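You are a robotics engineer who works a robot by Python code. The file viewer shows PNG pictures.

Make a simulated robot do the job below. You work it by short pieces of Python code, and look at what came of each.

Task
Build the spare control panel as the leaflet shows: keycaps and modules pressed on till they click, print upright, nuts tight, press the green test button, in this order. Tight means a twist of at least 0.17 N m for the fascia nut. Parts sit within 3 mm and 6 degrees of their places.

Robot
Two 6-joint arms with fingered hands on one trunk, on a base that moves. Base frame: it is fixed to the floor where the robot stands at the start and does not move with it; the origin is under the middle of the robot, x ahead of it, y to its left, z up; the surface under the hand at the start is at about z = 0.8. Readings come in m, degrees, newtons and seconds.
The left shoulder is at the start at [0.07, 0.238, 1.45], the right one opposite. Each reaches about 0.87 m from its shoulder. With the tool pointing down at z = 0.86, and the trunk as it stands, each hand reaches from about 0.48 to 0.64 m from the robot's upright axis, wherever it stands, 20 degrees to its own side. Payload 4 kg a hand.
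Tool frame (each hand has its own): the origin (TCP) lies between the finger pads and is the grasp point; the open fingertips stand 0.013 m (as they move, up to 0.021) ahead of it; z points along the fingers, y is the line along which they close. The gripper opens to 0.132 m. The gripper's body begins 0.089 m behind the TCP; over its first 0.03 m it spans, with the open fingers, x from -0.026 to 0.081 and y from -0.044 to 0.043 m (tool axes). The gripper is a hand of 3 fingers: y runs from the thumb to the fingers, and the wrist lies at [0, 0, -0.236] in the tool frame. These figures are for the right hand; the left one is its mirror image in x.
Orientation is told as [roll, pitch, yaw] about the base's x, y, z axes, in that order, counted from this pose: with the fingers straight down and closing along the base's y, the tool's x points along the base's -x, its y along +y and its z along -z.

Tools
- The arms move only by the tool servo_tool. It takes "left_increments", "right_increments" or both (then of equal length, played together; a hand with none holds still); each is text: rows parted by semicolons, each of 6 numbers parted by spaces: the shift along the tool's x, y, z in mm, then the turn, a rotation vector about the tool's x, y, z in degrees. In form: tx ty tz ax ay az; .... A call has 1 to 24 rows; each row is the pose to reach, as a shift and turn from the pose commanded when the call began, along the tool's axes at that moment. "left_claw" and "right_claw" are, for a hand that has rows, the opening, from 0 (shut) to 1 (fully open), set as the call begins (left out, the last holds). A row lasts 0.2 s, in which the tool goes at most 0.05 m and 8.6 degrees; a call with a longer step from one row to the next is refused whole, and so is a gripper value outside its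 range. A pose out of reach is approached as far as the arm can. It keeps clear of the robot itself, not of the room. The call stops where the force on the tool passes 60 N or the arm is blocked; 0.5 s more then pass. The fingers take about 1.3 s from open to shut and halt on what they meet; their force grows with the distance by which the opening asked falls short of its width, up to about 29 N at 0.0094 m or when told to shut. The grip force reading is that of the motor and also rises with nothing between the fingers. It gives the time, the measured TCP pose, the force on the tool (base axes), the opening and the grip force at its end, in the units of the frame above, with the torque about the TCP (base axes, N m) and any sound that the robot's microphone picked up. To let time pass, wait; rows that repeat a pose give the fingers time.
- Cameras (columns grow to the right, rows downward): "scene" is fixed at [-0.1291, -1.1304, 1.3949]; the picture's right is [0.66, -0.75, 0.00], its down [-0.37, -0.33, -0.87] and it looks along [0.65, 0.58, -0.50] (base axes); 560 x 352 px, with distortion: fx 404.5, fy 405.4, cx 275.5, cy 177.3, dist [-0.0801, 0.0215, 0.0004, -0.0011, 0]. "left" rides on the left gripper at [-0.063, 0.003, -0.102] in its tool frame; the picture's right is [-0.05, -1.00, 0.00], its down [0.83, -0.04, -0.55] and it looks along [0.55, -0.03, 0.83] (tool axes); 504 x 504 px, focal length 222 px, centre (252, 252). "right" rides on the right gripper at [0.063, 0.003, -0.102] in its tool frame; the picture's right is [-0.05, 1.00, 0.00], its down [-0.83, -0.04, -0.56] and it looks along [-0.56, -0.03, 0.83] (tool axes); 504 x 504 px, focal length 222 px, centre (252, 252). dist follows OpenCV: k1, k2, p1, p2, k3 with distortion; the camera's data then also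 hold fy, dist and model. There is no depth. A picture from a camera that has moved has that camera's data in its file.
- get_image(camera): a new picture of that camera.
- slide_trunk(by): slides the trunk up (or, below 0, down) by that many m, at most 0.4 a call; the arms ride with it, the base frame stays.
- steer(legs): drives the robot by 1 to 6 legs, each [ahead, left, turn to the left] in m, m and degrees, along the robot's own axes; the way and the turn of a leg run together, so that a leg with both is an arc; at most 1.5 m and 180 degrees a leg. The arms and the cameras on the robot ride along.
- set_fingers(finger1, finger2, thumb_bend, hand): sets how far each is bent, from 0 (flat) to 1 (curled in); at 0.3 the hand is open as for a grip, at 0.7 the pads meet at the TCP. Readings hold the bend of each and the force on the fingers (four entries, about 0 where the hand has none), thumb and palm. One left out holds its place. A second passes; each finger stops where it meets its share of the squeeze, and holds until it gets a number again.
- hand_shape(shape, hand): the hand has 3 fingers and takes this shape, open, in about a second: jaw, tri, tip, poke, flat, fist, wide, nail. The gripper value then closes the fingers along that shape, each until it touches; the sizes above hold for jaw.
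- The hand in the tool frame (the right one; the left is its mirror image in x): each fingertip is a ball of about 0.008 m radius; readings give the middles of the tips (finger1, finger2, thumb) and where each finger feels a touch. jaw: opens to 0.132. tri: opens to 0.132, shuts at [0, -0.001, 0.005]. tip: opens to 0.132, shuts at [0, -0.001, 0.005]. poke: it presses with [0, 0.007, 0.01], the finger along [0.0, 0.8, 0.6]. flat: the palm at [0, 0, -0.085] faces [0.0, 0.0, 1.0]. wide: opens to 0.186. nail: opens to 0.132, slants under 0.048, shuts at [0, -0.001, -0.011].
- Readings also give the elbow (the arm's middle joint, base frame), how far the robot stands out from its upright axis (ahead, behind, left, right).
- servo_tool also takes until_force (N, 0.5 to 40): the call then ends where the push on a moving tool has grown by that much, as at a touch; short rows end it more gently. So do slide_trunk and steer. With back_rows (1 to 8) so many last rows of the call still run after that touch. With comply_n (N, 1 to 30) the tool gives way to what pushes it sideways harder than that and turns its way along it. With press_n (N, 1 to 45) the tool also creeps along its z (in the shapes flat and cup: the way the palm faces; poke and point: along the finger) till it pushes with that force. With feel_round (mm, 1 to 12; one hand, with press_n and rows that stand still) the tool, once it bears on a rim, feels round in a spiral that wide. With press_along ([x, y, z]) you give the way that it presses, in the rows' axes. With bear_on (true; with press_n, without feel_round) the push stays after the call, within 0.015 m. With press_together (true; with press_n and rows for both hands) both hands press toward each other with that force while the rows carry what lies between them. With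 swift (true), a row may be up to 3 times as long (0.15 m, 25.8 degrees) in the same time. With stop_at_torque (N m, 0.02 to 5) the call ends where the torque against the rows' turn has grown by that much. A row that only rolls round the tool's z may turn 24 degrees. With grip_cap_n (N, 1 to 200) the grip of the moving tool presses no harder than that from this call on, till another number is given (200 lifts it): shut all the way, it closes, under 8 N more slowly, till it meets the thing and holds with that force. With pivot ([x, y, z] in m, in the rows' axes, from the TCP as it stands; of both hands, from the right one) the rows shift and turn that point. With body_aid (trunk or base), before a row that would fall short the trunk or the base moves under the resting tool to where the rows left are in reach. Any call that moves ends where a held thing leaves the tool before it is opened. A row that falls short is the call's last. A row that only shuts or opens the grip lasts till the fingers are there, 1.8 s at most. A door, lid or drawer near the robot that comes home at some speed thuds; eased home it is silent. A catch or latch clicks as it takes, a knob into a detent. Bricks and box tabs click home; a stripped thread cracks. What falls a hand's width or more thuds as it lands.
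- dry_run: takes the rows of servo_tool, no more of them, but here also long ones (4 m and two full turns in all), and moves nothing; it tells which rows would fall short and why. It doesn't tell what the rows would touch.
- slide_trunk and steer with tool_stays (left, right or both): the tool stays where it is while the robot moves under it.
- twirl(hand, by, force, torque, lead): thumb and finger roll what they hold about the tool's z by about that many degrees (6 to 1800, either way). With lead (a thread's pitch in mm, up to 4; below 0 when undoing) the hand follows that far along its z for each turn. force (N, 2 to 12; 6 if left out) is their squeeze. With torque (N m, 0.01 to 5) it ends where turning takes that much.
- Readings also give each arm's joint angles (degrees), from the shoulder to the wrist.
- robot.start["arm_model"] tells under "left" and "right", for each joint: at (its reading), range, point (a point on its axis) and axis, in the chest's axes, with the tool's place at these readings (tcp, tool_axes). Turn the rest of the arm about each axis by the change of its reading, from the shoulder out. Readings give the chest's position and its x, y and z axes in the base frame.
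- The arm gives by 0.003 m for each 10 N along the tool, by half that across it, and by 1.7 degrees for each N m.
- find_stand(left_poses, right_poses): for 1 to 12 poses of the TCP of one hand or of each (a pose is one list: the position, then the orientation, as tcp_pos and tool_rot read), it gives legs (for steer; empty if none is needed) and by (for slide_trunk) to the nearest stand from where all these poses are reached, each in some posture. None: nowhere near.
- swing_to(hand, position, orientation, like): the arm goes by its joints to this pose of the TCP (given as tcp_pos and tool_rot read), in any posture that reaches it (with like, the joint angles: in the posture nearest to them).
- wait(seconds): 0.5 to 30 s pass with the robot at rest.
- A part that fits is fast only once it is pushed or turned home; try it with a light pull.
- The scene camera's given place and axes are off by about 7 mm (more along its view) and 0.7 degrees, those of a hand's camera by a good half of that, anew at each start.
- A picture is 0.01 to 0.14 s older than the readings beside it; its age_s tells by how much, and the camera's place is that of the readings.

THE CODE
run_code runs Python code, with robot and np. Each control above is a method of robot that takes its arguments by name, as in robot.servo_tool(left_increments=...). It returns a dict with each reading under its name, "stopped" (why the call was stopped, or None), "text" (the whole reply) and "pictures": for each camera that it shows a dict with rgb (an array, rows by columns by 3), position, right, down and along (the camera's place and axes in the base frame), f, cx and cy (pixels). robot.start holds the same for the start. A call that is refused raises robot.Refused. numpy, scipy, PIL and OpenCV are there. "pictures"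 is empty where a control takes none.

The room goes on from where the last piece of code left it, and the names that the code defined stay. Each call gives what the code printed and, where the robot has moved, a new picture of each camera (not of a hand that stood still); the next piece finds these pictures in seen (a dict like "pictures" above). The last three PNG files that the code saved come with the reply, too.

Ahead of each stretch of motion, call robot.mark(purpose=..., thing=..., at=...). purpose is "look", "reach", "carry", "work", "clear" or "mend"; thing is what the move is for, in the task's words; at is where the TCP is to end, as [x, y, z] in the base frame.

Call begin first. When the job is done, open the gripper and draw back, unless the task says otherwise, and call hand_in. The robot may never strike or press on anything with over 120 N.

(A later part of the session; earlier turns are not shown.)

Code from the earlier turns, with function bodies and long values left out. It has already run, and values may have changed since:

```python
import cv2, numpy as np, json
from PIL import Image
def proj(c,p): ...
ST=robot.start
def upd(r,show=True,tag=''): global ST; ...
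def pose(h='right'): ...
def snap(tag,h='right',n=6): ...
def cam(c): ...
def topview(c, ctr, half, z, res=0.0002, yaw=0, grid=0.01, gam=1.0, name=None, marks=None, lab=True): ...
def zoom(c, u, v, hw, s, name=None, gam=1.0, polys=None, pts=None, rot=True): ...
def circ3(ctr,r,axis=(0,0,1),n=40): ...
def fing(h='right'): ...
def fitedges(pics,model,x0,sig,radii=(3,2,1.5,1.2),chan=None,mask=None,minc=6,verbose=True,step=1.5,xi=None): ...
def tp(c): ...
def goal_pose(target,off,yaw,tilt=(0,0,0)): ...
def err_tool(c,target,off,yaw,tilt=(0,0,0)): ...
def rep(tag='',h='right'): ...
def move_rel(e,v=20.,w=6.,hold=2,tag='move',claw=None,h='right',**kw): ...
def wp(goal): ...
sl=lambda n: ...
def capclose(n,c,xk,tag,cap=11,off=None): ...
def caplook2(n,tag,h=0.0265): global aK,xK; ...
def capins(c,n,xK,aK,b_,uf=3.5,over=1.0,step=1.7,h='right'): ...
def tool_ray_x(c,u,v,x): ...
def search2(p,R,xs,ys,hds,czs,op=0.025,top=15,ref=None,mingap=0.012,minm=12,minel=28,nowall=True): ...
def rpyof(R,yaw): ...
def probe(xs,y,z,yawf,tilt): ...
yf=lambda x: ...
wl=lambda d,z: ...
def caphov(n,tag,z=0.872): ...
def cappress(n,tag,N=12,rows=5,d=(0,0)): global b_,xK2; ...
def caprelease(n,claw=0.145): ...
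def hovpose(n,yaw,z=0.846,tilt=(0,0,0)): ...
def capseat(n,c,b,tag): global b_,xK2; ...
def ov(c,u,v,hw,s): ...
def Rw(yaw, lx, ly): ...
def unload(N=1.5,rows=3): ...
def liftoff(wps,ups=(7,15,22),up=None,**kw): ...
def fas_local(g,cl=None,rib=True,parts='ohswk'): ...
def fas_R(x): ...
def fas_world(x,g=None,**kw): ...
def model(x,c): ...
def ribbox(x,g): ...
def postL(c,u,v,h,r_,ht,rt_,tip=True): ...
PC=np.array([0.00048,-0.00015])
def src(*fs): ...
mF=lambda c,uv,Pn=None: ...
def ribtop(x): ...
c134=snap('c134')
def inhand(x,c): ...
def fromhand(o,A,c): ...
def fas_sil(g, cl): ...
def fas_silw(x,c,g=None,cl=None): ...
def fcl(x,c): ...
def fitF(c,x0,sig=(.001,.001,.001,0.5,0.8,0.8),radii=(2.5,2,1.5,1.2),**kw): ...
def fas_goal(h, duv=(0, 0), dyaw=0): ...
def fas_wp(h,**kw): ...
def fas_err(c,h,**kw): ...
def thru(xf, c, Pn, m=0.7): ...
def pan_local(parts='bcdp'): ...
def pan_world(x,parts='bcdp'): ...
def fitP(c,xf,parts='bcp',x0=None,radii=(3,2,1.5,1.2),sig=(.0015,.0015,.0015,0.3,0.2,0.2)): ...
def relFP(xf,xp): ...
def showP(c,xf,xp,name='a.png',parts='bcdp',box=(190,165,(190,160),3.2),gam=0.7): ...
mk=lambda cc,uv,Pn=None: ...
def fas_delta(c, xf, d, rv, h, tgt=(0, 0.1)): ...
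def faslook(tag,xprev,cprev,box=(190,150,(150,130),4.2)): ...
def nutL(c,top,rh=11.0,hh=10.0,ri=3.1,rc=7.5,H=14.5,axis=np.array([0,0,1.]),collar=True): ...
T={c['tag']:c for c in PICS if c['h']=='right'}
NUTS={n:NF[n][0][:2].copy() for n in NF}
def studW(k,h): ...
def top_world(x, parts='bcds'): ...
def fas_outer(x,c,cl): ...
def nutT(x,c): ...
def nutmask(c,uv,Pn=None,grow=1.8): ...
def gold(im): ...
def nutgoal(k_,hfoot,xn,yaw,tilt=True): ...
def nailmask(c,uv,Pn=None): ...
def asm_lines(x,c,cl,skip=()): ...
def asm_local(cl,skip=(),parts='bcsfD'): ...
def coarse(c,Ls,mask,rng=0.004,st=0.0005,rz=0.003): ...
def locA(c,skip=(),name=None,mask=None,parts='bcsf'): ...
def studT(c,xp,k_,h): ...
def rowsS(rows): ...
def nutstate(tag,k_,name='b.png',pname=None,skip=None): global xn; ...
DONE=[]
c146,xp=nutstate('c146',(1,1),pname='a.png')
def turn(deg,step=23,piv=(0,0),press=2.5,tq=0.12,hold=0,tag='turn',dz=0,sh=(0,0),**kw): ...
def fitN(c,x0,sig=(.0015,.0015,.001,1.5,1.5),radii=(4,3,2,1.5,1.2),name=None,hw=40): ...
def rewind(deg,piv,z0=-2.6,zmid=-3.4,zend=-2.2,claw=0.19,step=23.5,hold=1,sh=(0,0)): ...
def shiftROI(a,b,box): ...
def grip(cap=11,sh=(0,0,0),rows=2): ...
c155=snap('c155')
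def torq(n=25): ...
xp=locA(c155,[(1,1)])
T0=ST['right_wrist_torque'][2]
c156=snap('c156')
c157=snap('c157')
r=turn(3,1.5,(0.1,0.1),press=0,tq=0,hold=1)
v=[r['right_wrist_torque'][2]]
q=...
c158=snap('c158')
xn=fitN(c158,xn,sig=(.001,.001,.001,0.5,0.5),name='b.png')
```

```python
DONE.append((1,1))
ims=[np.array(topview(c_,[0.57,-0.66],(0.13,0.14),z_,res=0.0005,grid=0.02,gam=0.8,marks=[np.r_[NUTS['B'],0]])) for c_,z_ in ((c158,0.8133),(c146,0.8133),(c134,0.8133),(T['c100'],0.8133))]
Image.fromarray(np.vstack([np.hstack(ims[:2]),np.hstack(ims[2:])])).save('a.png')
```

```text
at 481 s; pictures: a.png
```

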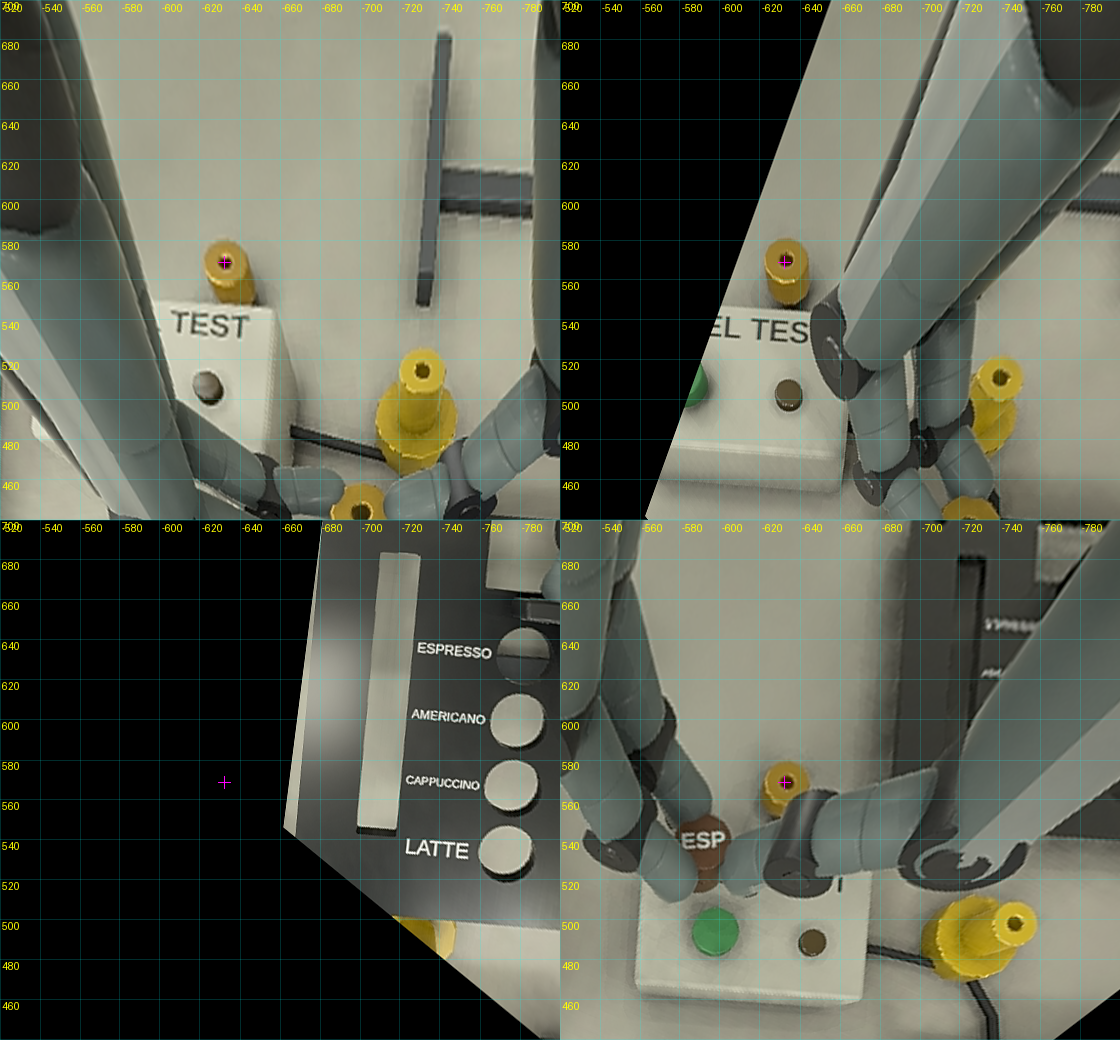

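```python
OFFN=np.array([0.0003,0.0002,-0.0143])
def nuthov(n,yaw,dz=0.028):
    pt,Rt=goal_pose(np.r_[NUTS[n],0.8136+dz],OFFN,yaw);return np.r_[pt,0,0,yaw]
def nutmeasure(n,tag):
    c=snap(tag);p,Rm=tp(c);x0=np.r_[NUTS[n],0.8136]
    m=lambda x,cc:nutL(cc,x,11.03,8.2,3.45,collar=False);xi=x0+coarse(c,m(x0,c),nutmask,rng=0.007,st=0.0005,rz=0.0)
    x=fitedges([c],m,x0,[.004,.004,.0008],radii=(2,1.5,1.2),mask=nutmask,xi=xi);uv=proj(cam(c),x)[0];zoom(c,uv[0],uv[1]-3,33,8,name='a.png',polys=m(x,c),rot=False);return c,x
W=nuthov('B',5)
robot.mark(purpose='clear',thing='fascia nut',at=[0.419,-0.704,0.86])
robot.mark(purpose='reach',thing='fascia nut',at=[float(W[0]),float(W[1]),0.80])
r=liftoff([[0.44,-0.694,0.868,0,0,9],[W[0]-0.003,W[1]-0.001,0.866,0,0,5],W],ups=(0.8,4,11,19,26),claw=0.25,v=0.035,blend=0.015,hold=1,op=0.04,minclear=0.005);fing();print(r.get('heard'))
c159,xB=nutmeasure('B','c159')
```

```text
rows 12 ik err 0.0 [] joint margin 27 clear (0.075, 'wrist', 11) q end [ 27.  14.  45.  13. -73. -70.]
lift t 485.2 p [0.5676, -0.635, 0.8277] rot [-0.1, -0.2, 4.6] F [0.0, 0.0, 0.4] T [-0.01, 0.04, 0.01] w 0.0338 g 0.0 stop  
tips [[0.0128, 0.0254, -0.0102], [-0.0118, 0.0237, -0.011], [0.0009, -0.0258, -0.012]] bend [0.65, 0.65, 0.48] ff [0.0, 0.1, 0.1, 0.1, 0.1, 0.0]
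None
fit [ 0.568  -0.6322  0.8134] sd [0.0002 0.     0.0003] n 91 med 0.14 inl 0.92
at 485 s; pictures: scene, right, a.png
```

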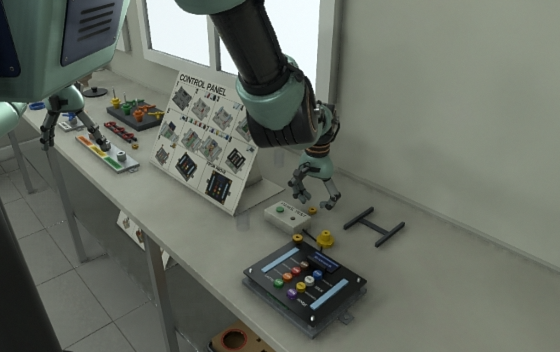

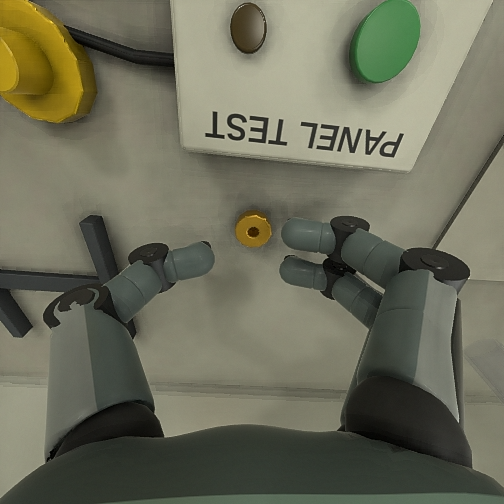

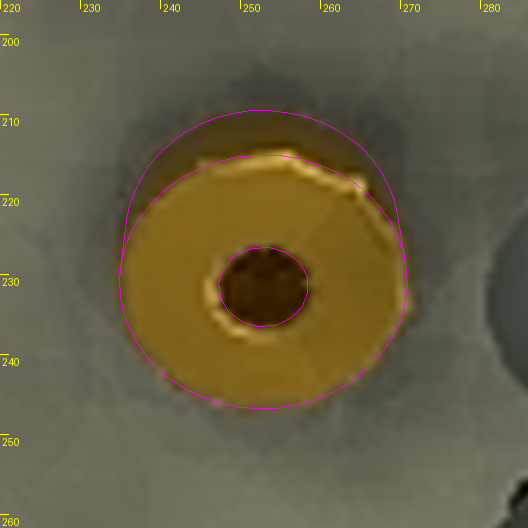

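```python
def nutpick(c,x,yaw,tag,cap=11):
    global xn
    e=err_tool(c,x,OFFN+[0,0,0.0006],yaw);print('down',e.round(2));r=move_rel(e,v=14,hold=1,tag='down')
    c2=snap(tag+'a');xn=fitN(c2,np.r_[OFFN+[0,0,0.0006],0,0],sig=(.002,.002,.0015,0.25,0.25))
    d=(xn[:3]-OFFN)*1000;d[np.abs(d)<0.5]=0;print('shift',d.round(2))
    if np.abs(d).max()>3.5: print('check');return c2
    grip(cap,d,rows=3);c3=snap(tag+'b');xn=fitN(c3,np.r_[OFFN,0,0],sig=(.0015,.0015,.001,1,1),name='b.png');return c3
c160=nutpick(c159,xB,5,'c160')
```

```text
down [-0.78  2.63 27.98 -0.1   0.2  -0.4 ]
down t 487.1 p [0.57, -0.6316, 0.8014] rot [-0.1, -0.2, 5.1] F [-0.5, 0.3, 0.0] T [-0.02, -0.01, 0.01] w 0.0338 g 0.1 stop  
nut [  0.85  -1.44 -12.95] [-0.05 -0.03]
shift [ 0.55 -1.64  1.35]
close t 488.2 p [0.5698, -0.6331, 0.7985] rot [-0.1, -0.2, 5.1] F [0.4, 0.6, 0.5] T [-0.04, -0.02, -0.02] w 0.0147 g 1.6 stop  {'right_mean force': [-0.17, 0.06, -0.38], 'right_touch': [[0.0073, 0.009, -0.0106], [-0.0053, 0.0084, -0.0105], [-0.0008, -0.0108, -0.012]]}
tips [[0.0121, 0.0142, -0.0114], [-0.0119, 0.0131, -0.0102], [0.0006, -0.0178, -0.0109]] bend [0.72, 0.72, 0.55] ff [1.4, 0.7, 0.1, 0.0, 1.9, 0.0]
nut [  1.01   0.03 -14.34] [-0.72  0.14]
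at 488 s; pictures: scene, right, b.png
```

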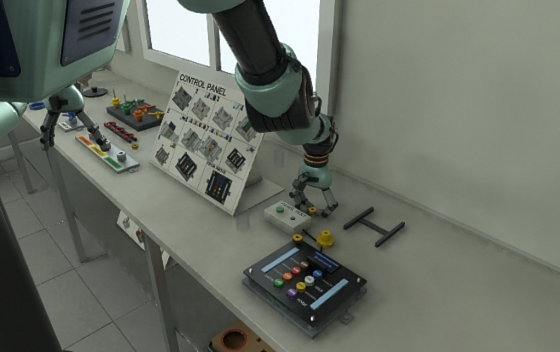

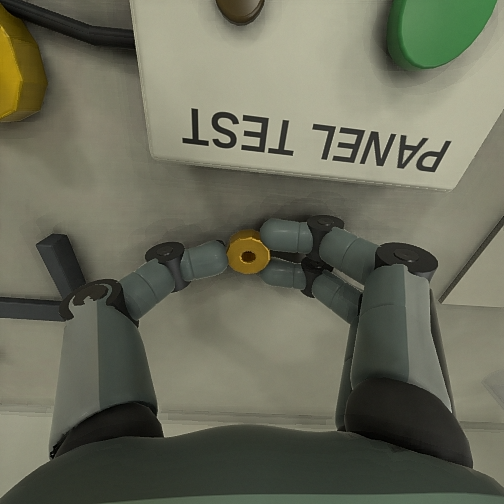

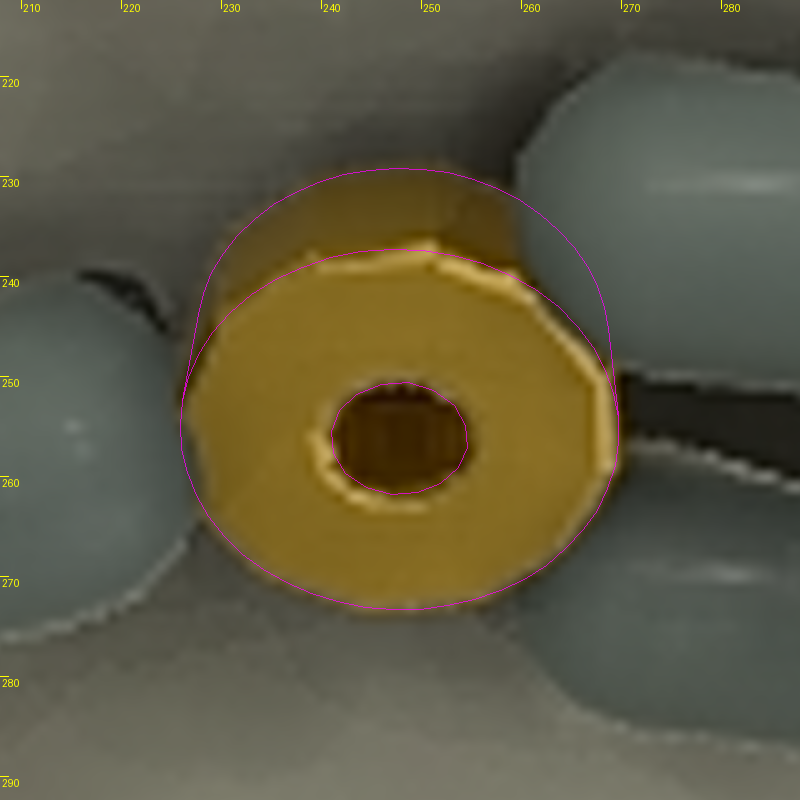

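```python
k=(-1,-1)
W=wp(nutgoal(k,0.0395,np.r_[OFFN,0,0],119,False));print(W)
robot.mark(purpose='carry',thing='fascia nut',at=[float(W[0]),float(W[1]),0.836])
W2=W.copy();W2[2]=0.868
r=liftoff([[0.562,-0.638,0.868,0,0,14],W2,W],ups=(0,0.5,6,14,22,30),v=0.035,blend=0.015,hold=2,op=0.03,minclear=0.005);fing();print(ST['right_joint angles'])
KK=k
c161,xp=nutstate('c161',KK,pname='a.png')
```

```text
[  0.2717  -0.8577   0.8509   0.       0.     119.    ]
rows 22 ik err 0.0 [] joint margin 14 clear (0.075, 'wrist', 4) q end [ -50.   40.  114.   29.  -60. -156.]
lift t 493.4 p [0.2717, -0.8556, 0.852] rot [0.3, -0.4, 118.6] F [-0.2, 0.2, -0.6] T [0.02, -0.06, 0.02] w 0.0113 g 10.9 stop  {'right_mean force': [-0.12, 0.4, -0.35], 'right_touch': [[0.008, 0.0075, -0.0101], [-0.0073, 0.0065, -0.0114], [-0.0001, -0.0111, -0.0125]]}
tips [[0.012, 0.013, -0.0105], [-0.0111, 0.0102, -0.0108], [0.0001, -0.0177, -0.0122]] bend [0.72, 0.73, 0.55] ff [5.2, 4.6, 0.0, 0.0, 8.5, 0.1]
[-50.6, 40.2, 0.0, 114.2, 28.7, -59.7, -155.3]
nut [  1.01  -0.14 -14.65] [-0.55  2.11]
panel [ 0.25  0.45 -0.31] [ 0.04  0.31 -0.24]
stud tip in tool [ 2.07  0.83 12.48] nut top h (by size) 54.83 (by ray) 56.25 miss 1.22
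at 493 s; pictures: scene, right, b.png, a.png
```

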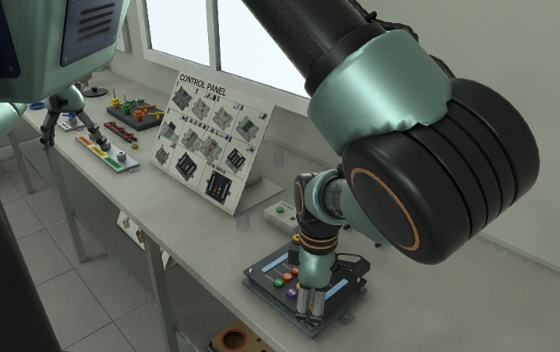

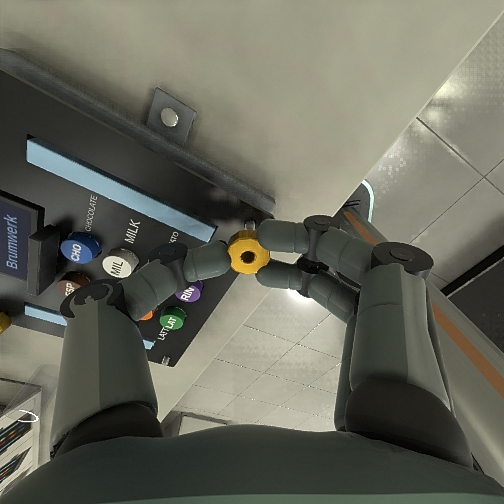

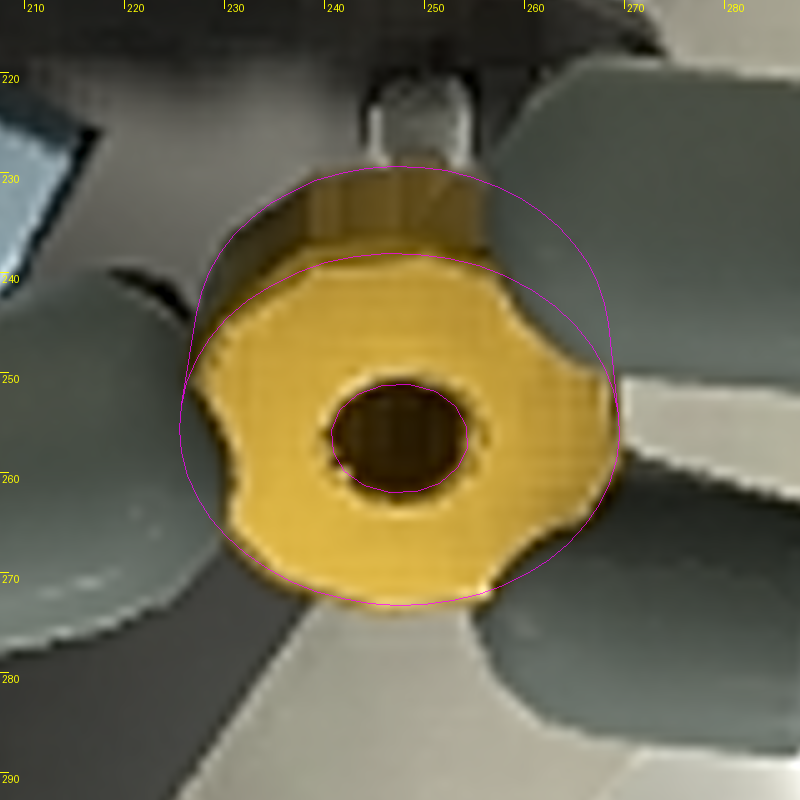

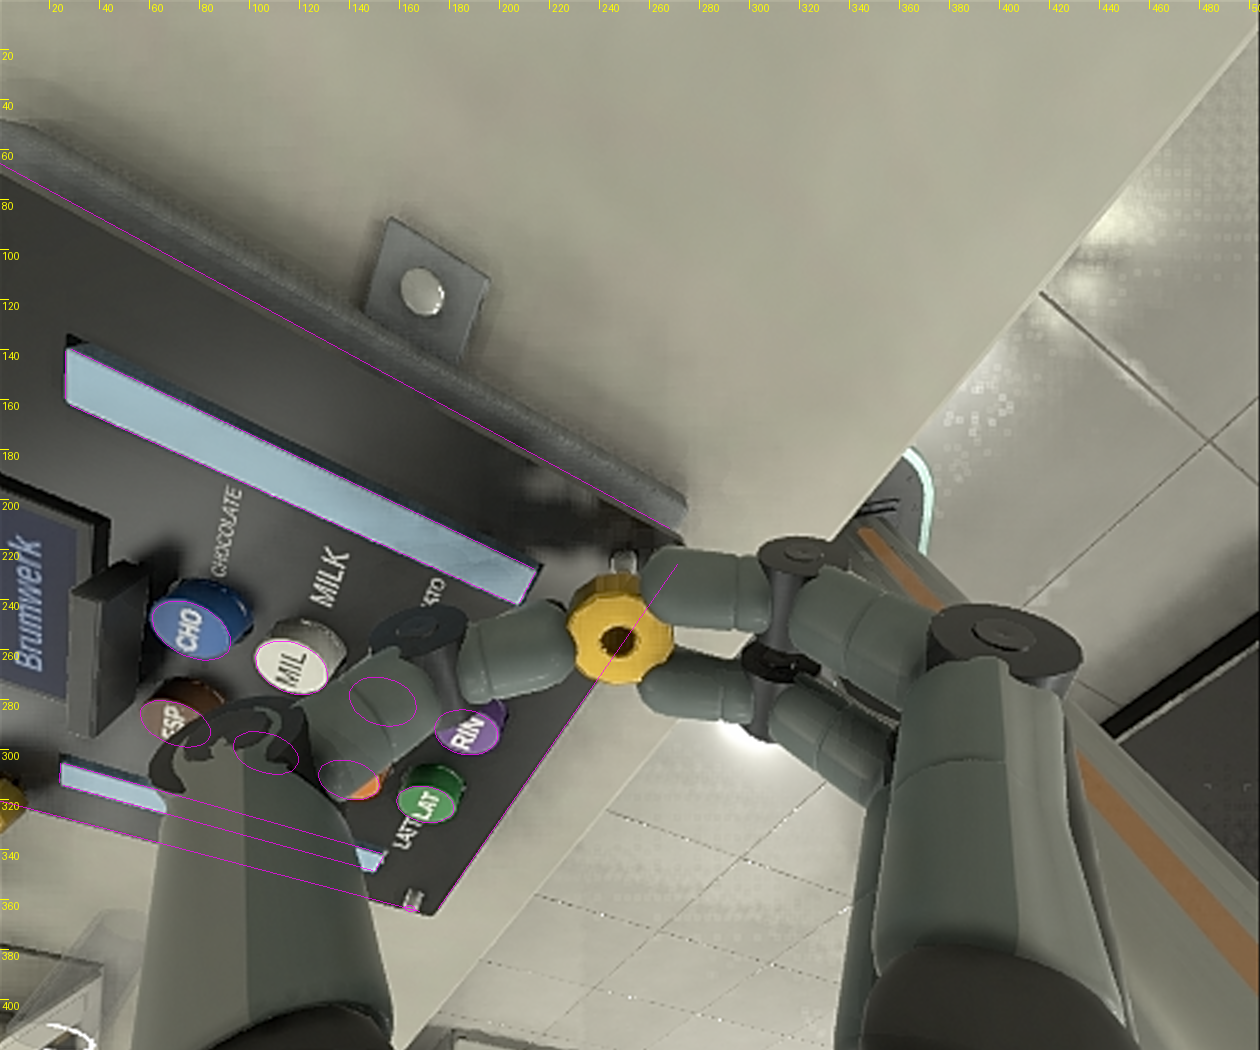

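```python
def studshow(c,xp,k_,name='a.png'):
    s_=xp[:3]+fas_R(xp)@np.r_[PC+[k_[0]*0.068,k_[1]*0.083],0];pl=[circ3(s_+[0,0,h],r_) for h,r_ in ((0.0217,0.0038),(0.0217,0.003),(0.0277,0.002))]
    uv=proj(cam(c),s_+[0,0,0.025])[0];zoom(c,uv[0],uv[1],20,16,name=name,polys=pl,rot=False,gam=0.5)
studshow(c161,xp,KK)
def nutlower(c,xp,k_,corr=(0,0)):
    s=studT(c,xp,k_,0.0277)*1000;foot=xn[:3]*1000+[0,0,12.8];d=s-foot;d[:2]+=corr;print('to tip',d.round(2))
    dn=tp(c)[1].T@[0,0,-1.];zs=list(np.linspace(0,d[2]-1.5,int(np.ceil((d[2]-1.5)/3.5))+1)[1:])+list(d[2]+np.array([-0.3,0.8,1.8,2.8,3.8,4.8]))
    rows=[np.r_[d[:2]+dn[:2]*(z-d[2]),z] for z in zs]
    r=robot.servo_tool(right_increments=rowsS(rows),until_force=2.5);upd(r,False);rep('lower','right');fing();return r
```

```text
at 493 s; pictures: a.png
```

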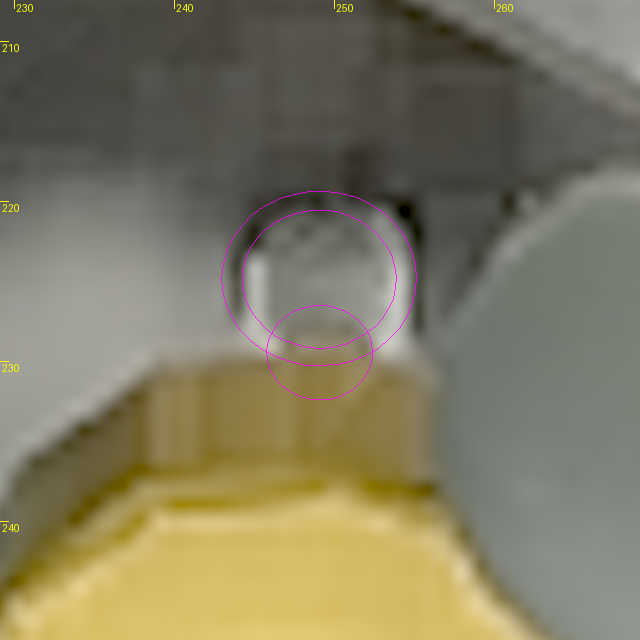

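```python
r=nutlower(c161,xp,KK,corr=(0,0.2))
c162,xp=nutstate('c162',KK)
```

```text
to tip [ 1.06  1.16 14.33]
lower t 495.4 p [0.2715, -0.8564, 0.838] rot [0.3, -0.4, 118.6] F [3.5, 2.2, -2.5] T [0.02, 0.03, 0.0] w 0.0102 g 11.1 stop stopped in row 7 (right hand): the force on the tool changed by as much as  {'right_touch': [[0.0084, 0.008, -0.0085], [-0.006, 0.0069, -0.0109], [0.0, -0.0111, -0.0121]]}
tips [[0.0132, 0.0125, -0.0113], [-0.0111, 0.0102, -0.0108], [0.0001, -0.0177, -0.0122]] bend [0.73, 0.73, 0.54] ff [6.7, 4.0, 0.1, 0.1, 9.8, 0.0]
nut [  1.29  -0.57 -14.42] [-1.71  1.97]
panel [ 0.88  1.58 -0.11] [ 0.01  0.33 -0.33]
stud tip in tool [ 0.62 -0.7  -1.59] nut top h (by size) 40.53 (by ray) 39.48 miss 0.09
at 495 s; pictures: scene, right, b.png
```

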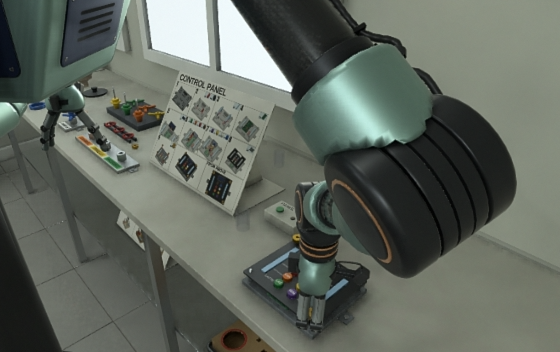

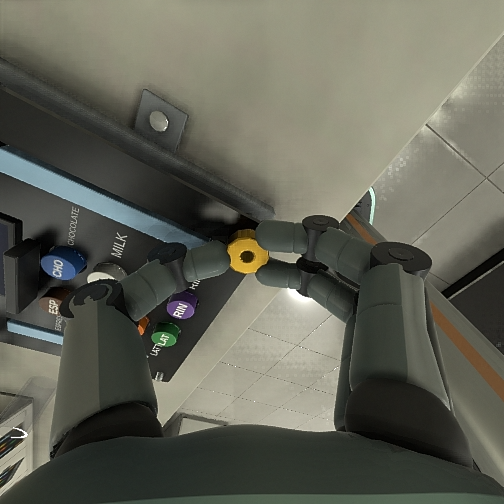

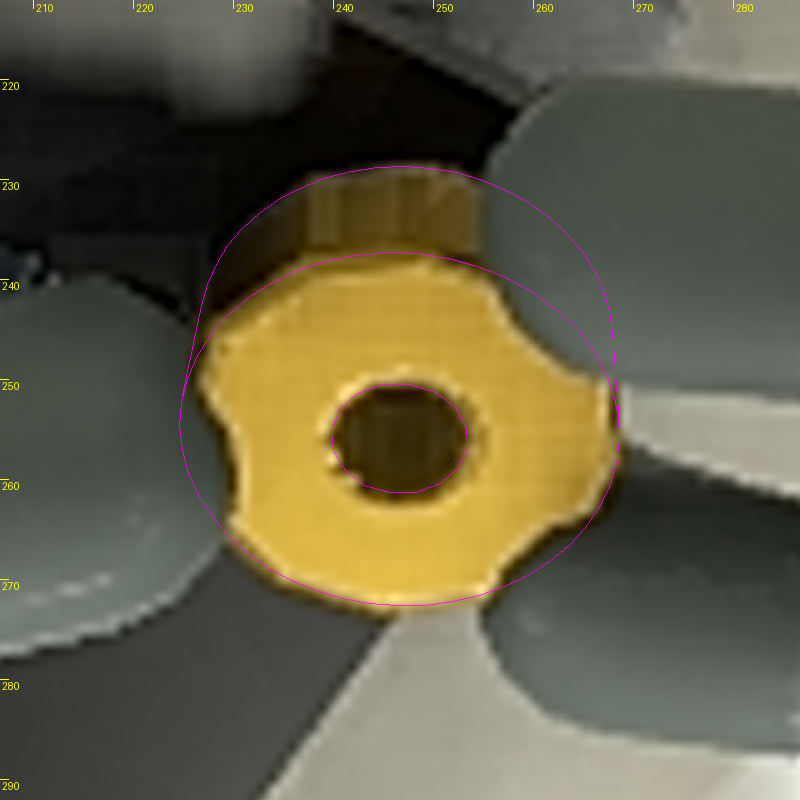

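```python
robot.mark(purpose='work',thing='fascia nut',at=[0.2715,-0.8564,0.832])
def Ftool(): return pose()[1].T@np.array(ST.get('right_mean force',ST['right_ft_force']))
def stroke(piv,sh=(0,0),press=0,tq=0.1,pitch=1.0,step=23.5,jmax=162,deg=None):
    deg=jmax-ST['right_joint angles'][6] if deg is None else deg;rows=[];a0=0
    if np.hypot(*sh)>0.3: a0=8;rows.append([sh[0],sh[1],0,0,0,a0])
    else: sh=(0,0)
    n=int(np.ceil((deg-a0)/step))
    for i in range(n): a=a0+(deg-a0)*(i+1)/n;rows.append([sh[0],sh[1],0 if press else pitch*a/360,0,0,a])
    kw=dict(press_n=press) if press else {}
    j0=ST['right_joint angles'][6]
    r=robot.servo_tool(right_increments=rowsS(rows),stop_at_torque=tq,pivot=[piv[0]/1000,piv[1]/1000,-0.011],**kw);upd(r,False);rep('stroke','right');fing()
    TURNED.append(ST['right_joint angles'][6]-j0);print('turned',np.round(TURNED),'sum',round(sum(TURNED)),'F tool',Ftool().round(1));return r
TURNED=[]
r=stroke((0.9,-0.4),sh=(0,-0.8),press=2.5,tq=0.12)
c163=snap('c163');xn=fitN(c163,xn,sig=(.001,.001,.001,1,1),name='b.png')
```

```text
stroke t 499.7 p [0.2705, -0.8582, 0.8356] rot [0.0, -0.6, 158.4] F [-0.7, 2.3, -0.3] T [-0.01, -0.04, 0.03] w 0.0113 g 10.8 stop  {'right_touch': [[0.007, 0.0088, -0.0114], [-0.0066, 0.0073, -0.0119], [0.0, -0.0103, -0.0126]]}
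tips [[0.0124, 0.0121, -0.0124], [-0.0111, 0.0102, -0.0108], [0.0001, -0.0177, -0.0122]] bend [0.73, 0.73, 0.54] ff [5.4, 5.3, 0.0, 0.0, 9.8, 0.1]
turned [320.] sum 320 F tool [-1.5 -1.9  0.3]
nut [  1.26  -0.43 -15.52] [-1.61  1.34]
at 500 s; pictures: scene, right, b.png
```

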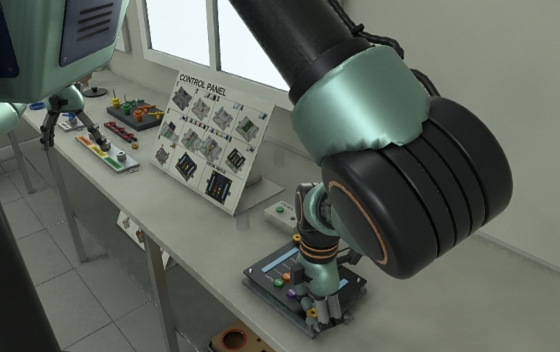

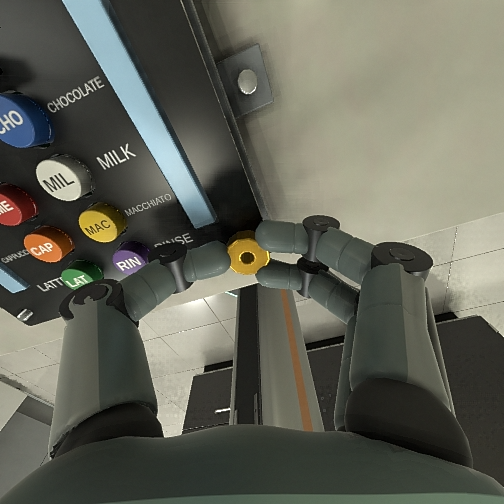

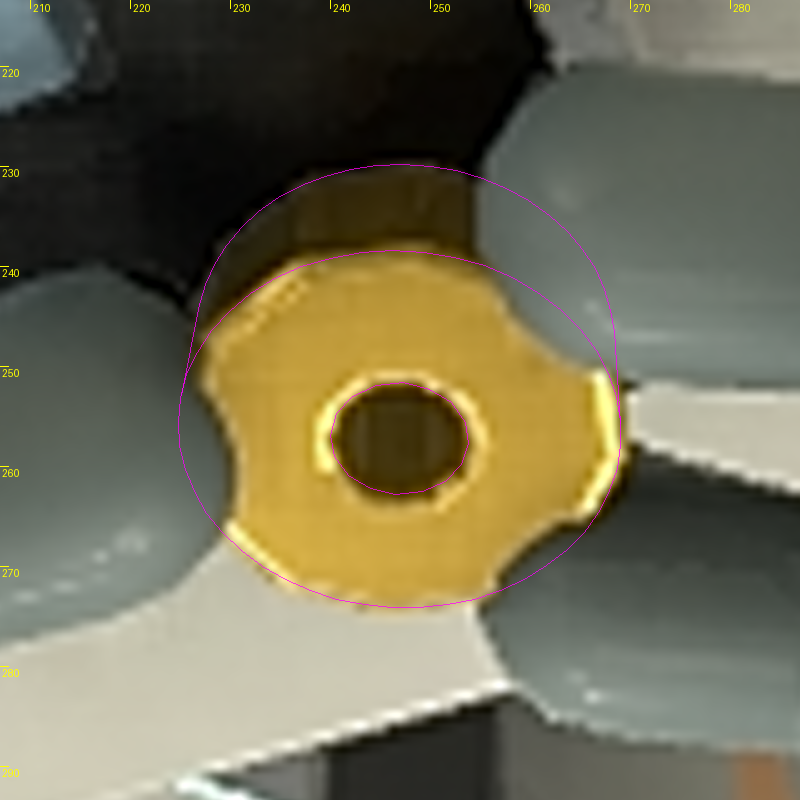

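```python
def cycle(tag,k_,extra=0.0,step=23.5,deg=None,cap=11):
    global xn
    zend=float(np.clip((xn[2]+0.0142)*1000,-2,1))+extra;z0=min(zend,0)-0.9+extra*0.3;zmid=min(z0,zend-0.6)-0.6
    piv=xn[:2]*1000*0.7
    r=rewind(ST['right_joint angles'][6]+161,piv,z0=z0,zmid=zmid,zend=zend,hold=0)
    if r['stopped'] or r.get('heard'): return r
    xn=np.r_[piv/1000,-0.0142,0,0];c,xp=nutstate(tag,k_)
    d=(xn[:3]-OFFN)*1000;d[np.abs(d)<0.55]=0
    if np.abs(d).max()>3: print('check',d);return r
    r=grip(cap,d,rows=2)
    if r['stopped'] or r.get('heard'): return r
    c=snap(tag+'g');xn=fitN(c,np.r_[xn[:3]-d/1000,0,0],sig=(.001,.001,.001,0.5,0.5))
    r=stroke((0.5*(xn[0]*1000+0.3),0.5*(xn[1]*1000)),step=step,deg=deg)
    c=snap(tag+'e');xn=fitN(c,xn,sig=(.001,.001,.001,0.5,0.5),name='a.png');return r
r=cycle('c164',KK,extra=-0.8)
```

```text
rewind t 503.2 p [0.2702, -0.8574, 0.8375] rot [0.2, -0.5, 121.1] F [-0.4, 0.4, 0.2] T [0.05, 0.01, -0.02] w 0.0248 g 0.1 stop  
tips [[0.0118, 0.0207, -0.0113], [-0.0122, 0.0197, -0.0113], [0.0004, -0.0223, -0.0125]] bend [0.68, 0.68, 0.52] ff [0.0, 0.0, 0.0, 0.1, 0.1, 0.0]
j7 -161.0
nut [  1.63  -0.62 -13.53] [-0.96  0.79]
panel [-0.11  0.21  0.12] [ 0.2   0.3  -0.29]
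stud tip in tool [ 1.45 -0.86 -2.41] nut top h (by size) 38.82 (by ray) 38.43 miss 0.1
close t 504.1 p [0.2708, -0.8581, 0.8369] rot [0.3, -0.6, 120.8] F [0.4, -0.1, -0.2] T [0.0, 0.02, 0.01] w 0.0139 g 10.9 stop  {'right_touch': [[0.0069, 0.0065, -0.0106], [-0.0062, 0.0077, -0.0109], [-0.0004, -0.0105, -0.0118]]}
tips [[0.0114, 0.0132, -0.0108], [-0.0119, 0.0126, -0.0099], [0.0005, -0.0203, -0.0123]] bend [0.72, 0.72, 0.53] ff [0.7, 0.7, 0.1, 0.1, 0.8, 0.0]
nut [  0.16  -0.82 -14.19] [-0.13  0.27]
stroke t 507.4 p [0.2705, -0.8586, 0.8355] rot [-0.2, -0.2, 157.6] F [-1.9, 2.4, 0.9] T [-0.05, -0.01, 0.05] w 0.0104 g 10.9 stop  {'right_touch': [[0.0069, 0.0069, -0.0108], [-0.0068, 0.0081, -0.0117], [0.0009, -0.0111, -0.0118]]}
tips [[0.0125, 0.0106, -0.0119], [-0.0117, 0.0117, -0.0105], [-0.0004, -0.0173, -0.0122]] bend [0.73, 0.73, 0.54] ff [5.3, 5.3, 0.0, 0.1, 9.1, 0.0]
turned [320. 323.] sum 643 F tool [-2.7 -1.5 -0.9]
nut [  0.28  -0.3  -14.62] [-0.29  0.3 ]
at 507 s; pictures: scene, b.png, a.png
```

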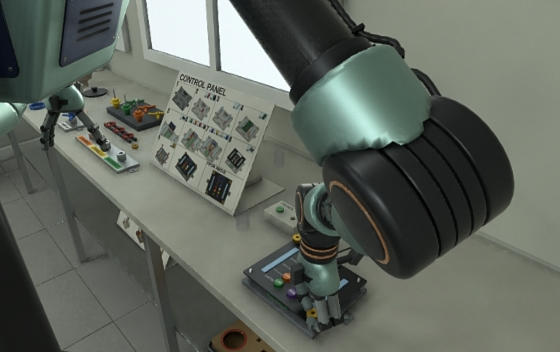

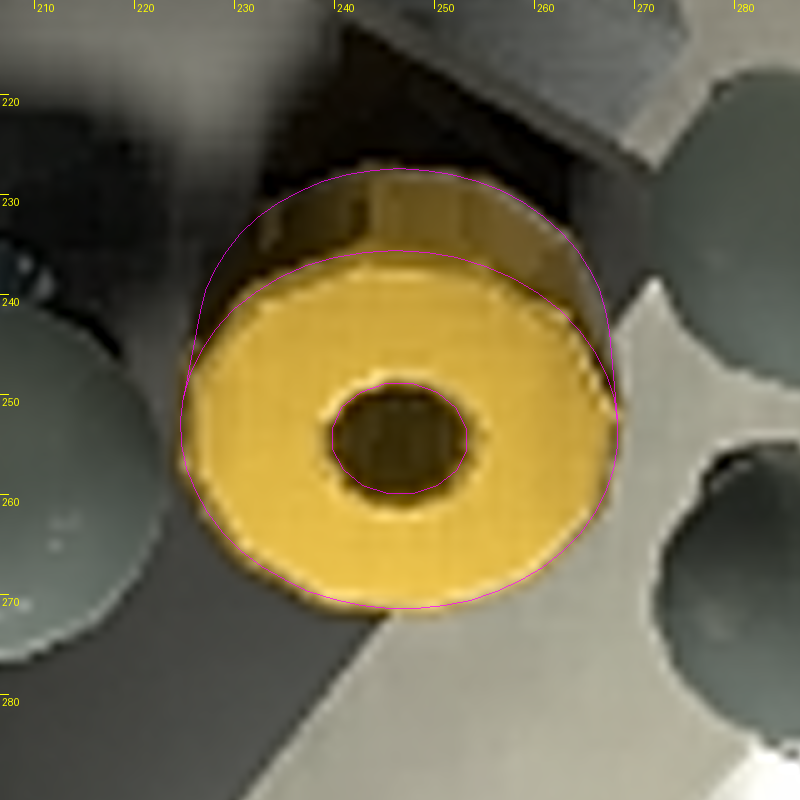

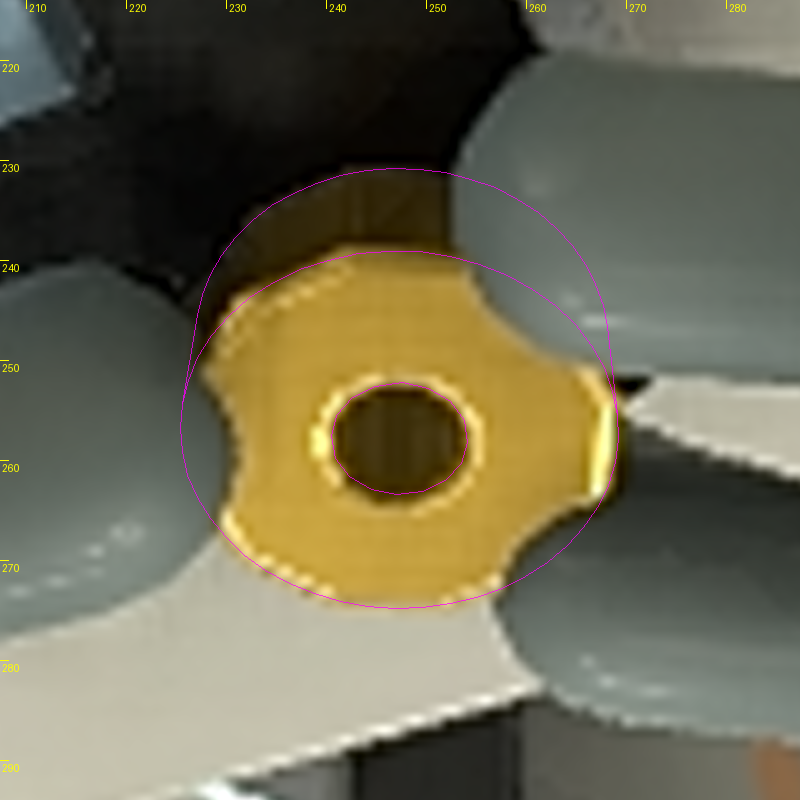

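```python
for t_ in ('c165','c166'):
    r=cycle(t_,KK)
    if r['stopped'] or r.get('heard'): break
```

```text
rewind t 511.3 p [0.2709, -0.8586, 0.835] rot [0.2, -0.5, 121.2] F [1.7, -0.3, -0.3] T [0.0, 0.02, -0.01] w 0.0248 g 0.1 stop  
tips [[0.0125, 0.0202, -0.011], [-0.0118, 0.0206, -0.0105], [0.0001, -0.0223, -0.0118]] bend [0.68, 0.67, 0.51] ff [0.1, 0.1, 0.0, 0.0, 0.0, 0.1]
j7 -161.6
nut [ -0.28   0.35 -14.77] [-0.18  1.65]
panel [-1.1  -0.03 -0.66] [-0.02  0.28 -0.26]
stud tip in tool [-0.66  0.19 -4.17] nut top h (by size) 38.3 (by ray) 37.66 miss 0.03
close t 512.6 p [0.2734, -0.8581, 0.8341] rot [0.2, -0.5, 121.2] F [-0.6, 0.6, -0.2] T [0.0, 0.0, 0.02] w 0.0137 g 7.9 stop  {'right_touch': [[0.007, 0.009, -0.0114], [-0.0077, 0.009, -0.0112], [0.0012, -0.0106, -0.0127]]}
tips [[0.0112, 0.0134, -0.0114], [-0.0121, 0.0124, -0.0116], [-0.0004, -0.0159, -0.0125]] bend [0.73, 0.72, 0.54] ff [3.1, 3.7, 0.0, 0.0, 6.0, 0.0]
nut [ -0.33   0.6  -15.32] [0.   0.32]
stroke t 515.9 p [0.2721, -0.8575, 0.8347] rot [-0.1, -0.5, 157.4] F [1.1, -0.1, 0.2] T [-0.01, 0.03, 0.04] w 0.0118 g 7.6 stop  {'right_touch': [[0.0066, 0.0075, -0.0124], [-0.0079, 0.0083, -0.0114], [0.0015, -0.0104, -0.0118]]}
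tips [[0.0122, 0.0118, -0.0117], [-0.0121, 0.0124, -0.0116], [0.0002, -0.0172, -0.0114]] bend [0.73, 0.72, 0.55] ff [4.8, 4.7, 0.1, 0.1, 8.4, 0.0]
turned [320. 323. 324.] sum 967 F tool [ 1.1 -0.3 -0.2]
nut [ -0.09   0.14 -15.12] [-0.05  0.46]
rewind t 519.4 p [0.2716, -0.8589, 0.8352] rot [0.2, -0.2, 120.6] F [0.5, -0.7, 0.0] T [0.01, -0.02, -0.02] w 0.0256 g 0.0 stop  
tips [[0.0126, 0.0208, -0.0114], [-0.0128, 0.0214, -0.0105], [-0.0001, -0.0207, -0.0123]] bend [0.68, 0.67, 0.51] ff [0.0, 0.0, 0.0, 0.0, 0.1, 0.1]
j7 -160.8
nut [ -0.    -0.41 -13.84] [-0.79  0.96]
panel [ 0.07  0.19 -0.64] [ 0.13  0.27 -0.3 ]
stud tip in tool [-0.59 -0.54 -3.97] nut top h (by size) 37.57 (by ray) 36.69 miss 0.02
close t 520.7 p [0.272, -0.8587, 0.8337] rot [0.1, -0.3, 120.4] F [-0.3, 0.9, -0.6] T [0.0, 0.02, 0.03] w 0.0141 g 7.2 stop  {'right_touch': [[0.0071, 0.0075, -0.0106], [-0.0075, 0.0103, -0.0108], [0.0008, -0.0105, -0.0122]]}
tips [[0.0113, 0.0119, -0.0114], [-0.0119, 0.0146, -0.0108], [-0.0002, -0.0174, -0.0128]] bend [0.73, 0.72, 0.54] ff [1.8, 2.3, 0.0, 0.0, 3.4, 0.0]
nut [ -0.72   0.1  -13.96] [0.03 0.32]
stroke t 524.0 p [0.272, -0.8574, 0.8349] rot [-0.3, -0.4, 157.6] F [0.5, 0.4, 0.0] T [-0.02, 0.0, 0.01] w 0.0111 g 11.4 stop  {'right_touch': [[0.0071, 0.0068, -0.0107], [-0.0085, 0.0078, -0.0111], [-0.0004, -0.0097, -0.0125]]}
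tips [[0.0121, 0.0109, -0.0111], [-0.0132, 0.0119, -0.011], [-0.0001, -0.0176, -0.0117]] bend [0.73, 0.73, 0.54] ff [5.3, 5.4, 0.0, 0.1, 8.8, 0.1]
turned [320. 323. 324. 323.] sum 1289 F tool [ 0.3 -0.6  0. ]
nut [ -0.2    0.05 -14.2 ] [-0.16  0.29]
at 524 s; pictures: scene, b.png, a.png
```

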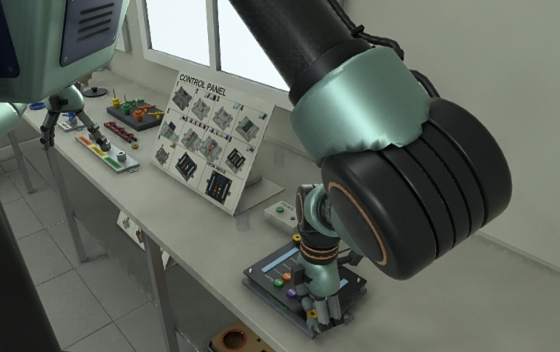

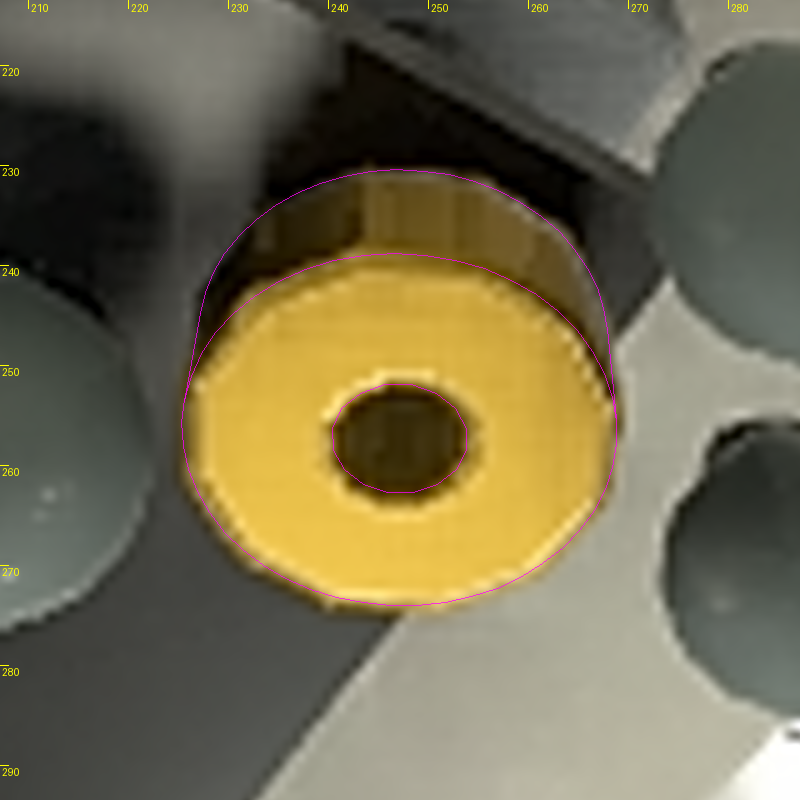

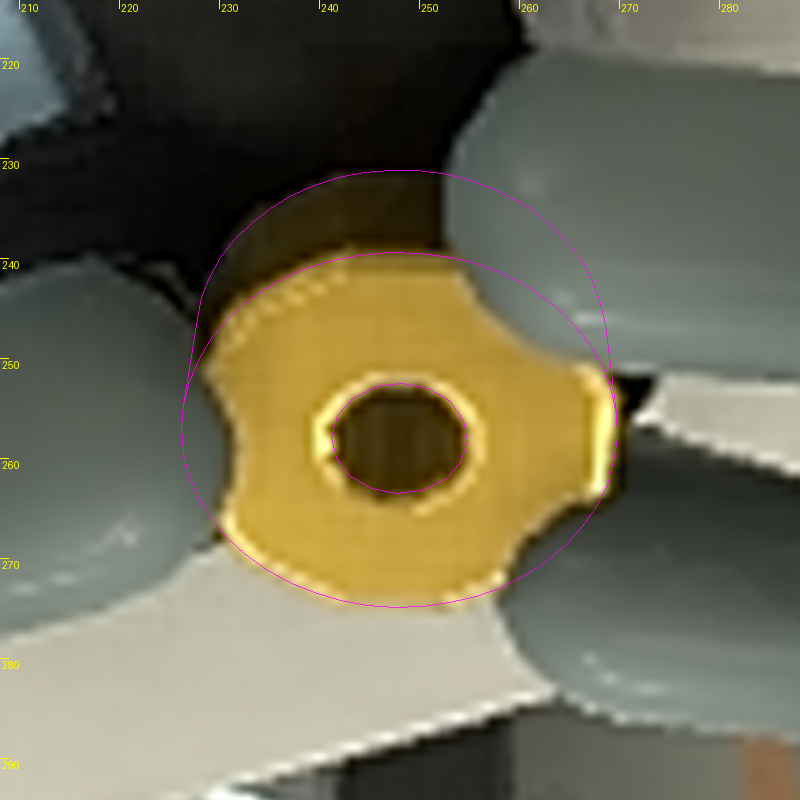

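```python
r=cycle('c167',KK,step=20);print(r['stopped'])
```

```text
rewind t 528.4 p [0.2724, -0.8571, 0.8349] rot [0.3, -0.3, 120.8] F [-0.3, 1.3, 0.5] T [-0.02, 0.0, -0.02] w 0.0239 g 0.0 stop  
tips [[0.0121, 0.021, -0.0112], [-0.0121, 0.0219, -0.0097], [0.0, -0.0217, -0.0121]] bend [0.68, 0.67, 0.51] ff [0.1, 0.0, 0.0, 0.1, 0.0, 0.0]
j7 -161.4
nut [  0.09   0.87 -14.08] [-0.72  0.81]
panel [-0.14  1.1   0.46] [ 0.12  0.31 -0.27]
stud tip in tool [-0.35  0.8  -5.33] nut top h (by size) 36.45 (by ray) 35.79 miss 0.05
close t 530.1 p [0.2722, -0.8574, 0.8349] rot [0.4, -0.4, 120.6] F [-0.3, 0.8, 0.1] T [0.01, 0.06, -0.01] w 0.0122 g 8.9 stop  {'right_touch': [[0.0085, 0.0072, -0.0105], [-0.0075, 0.0099, -0.0113], [-0.0012, -0.0097, -0.0113]]}
tips [[0.0124, 0.0126, -0.0113], [-0.0114, 0.0137, -0.0113], [-0.0001, -0.0173, -0.0117]] bend [0.72, 0.72, 0.55] ff [2.8, 3.5, 0.0, 0.0, 7.0, 0.1]
nut [ -0.48   0.51 -13.57] [-0.18  0.18]
stroke t 533.6 p [0.273, -0.855, 0.834] rot [-0.4, 0.1, -142.2] F [1.8, 2.7, -0.2] T [-0.05, 0.0, -0.07] w 0.0114 g 10.6 stop stopped in row 16 (right hand): the torque grew by the amount asked; the co {'right_touch': [[0.0063, 0.0066, -0.0089], [-0.009, 0.0105, -0.0099], [-0.0009, -0.0101, -0.0116]]}
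tips [[0.0117, 0.011, -0.0104], [-0.0119, 0.0143, -0.01], [-0.0005, -0.0159, -0.012]] bend [0.73, 0.71, 0.55] ff [4.5, 9.1, 0.0, 0.0, 12.0, 0.1]
turned [320. 323. 324. 323. 263.] sum 1552 F tool [ 3.1 -1.   0.2]
nut [ -2.02   0.95 -14.22] [-0.17  0.09]
stopped in row 16 (right hand): the torque grew by the amount asked; the commanded pose is now the measured one
at 534 s; pictures: scene, right, b.png, a.png
```

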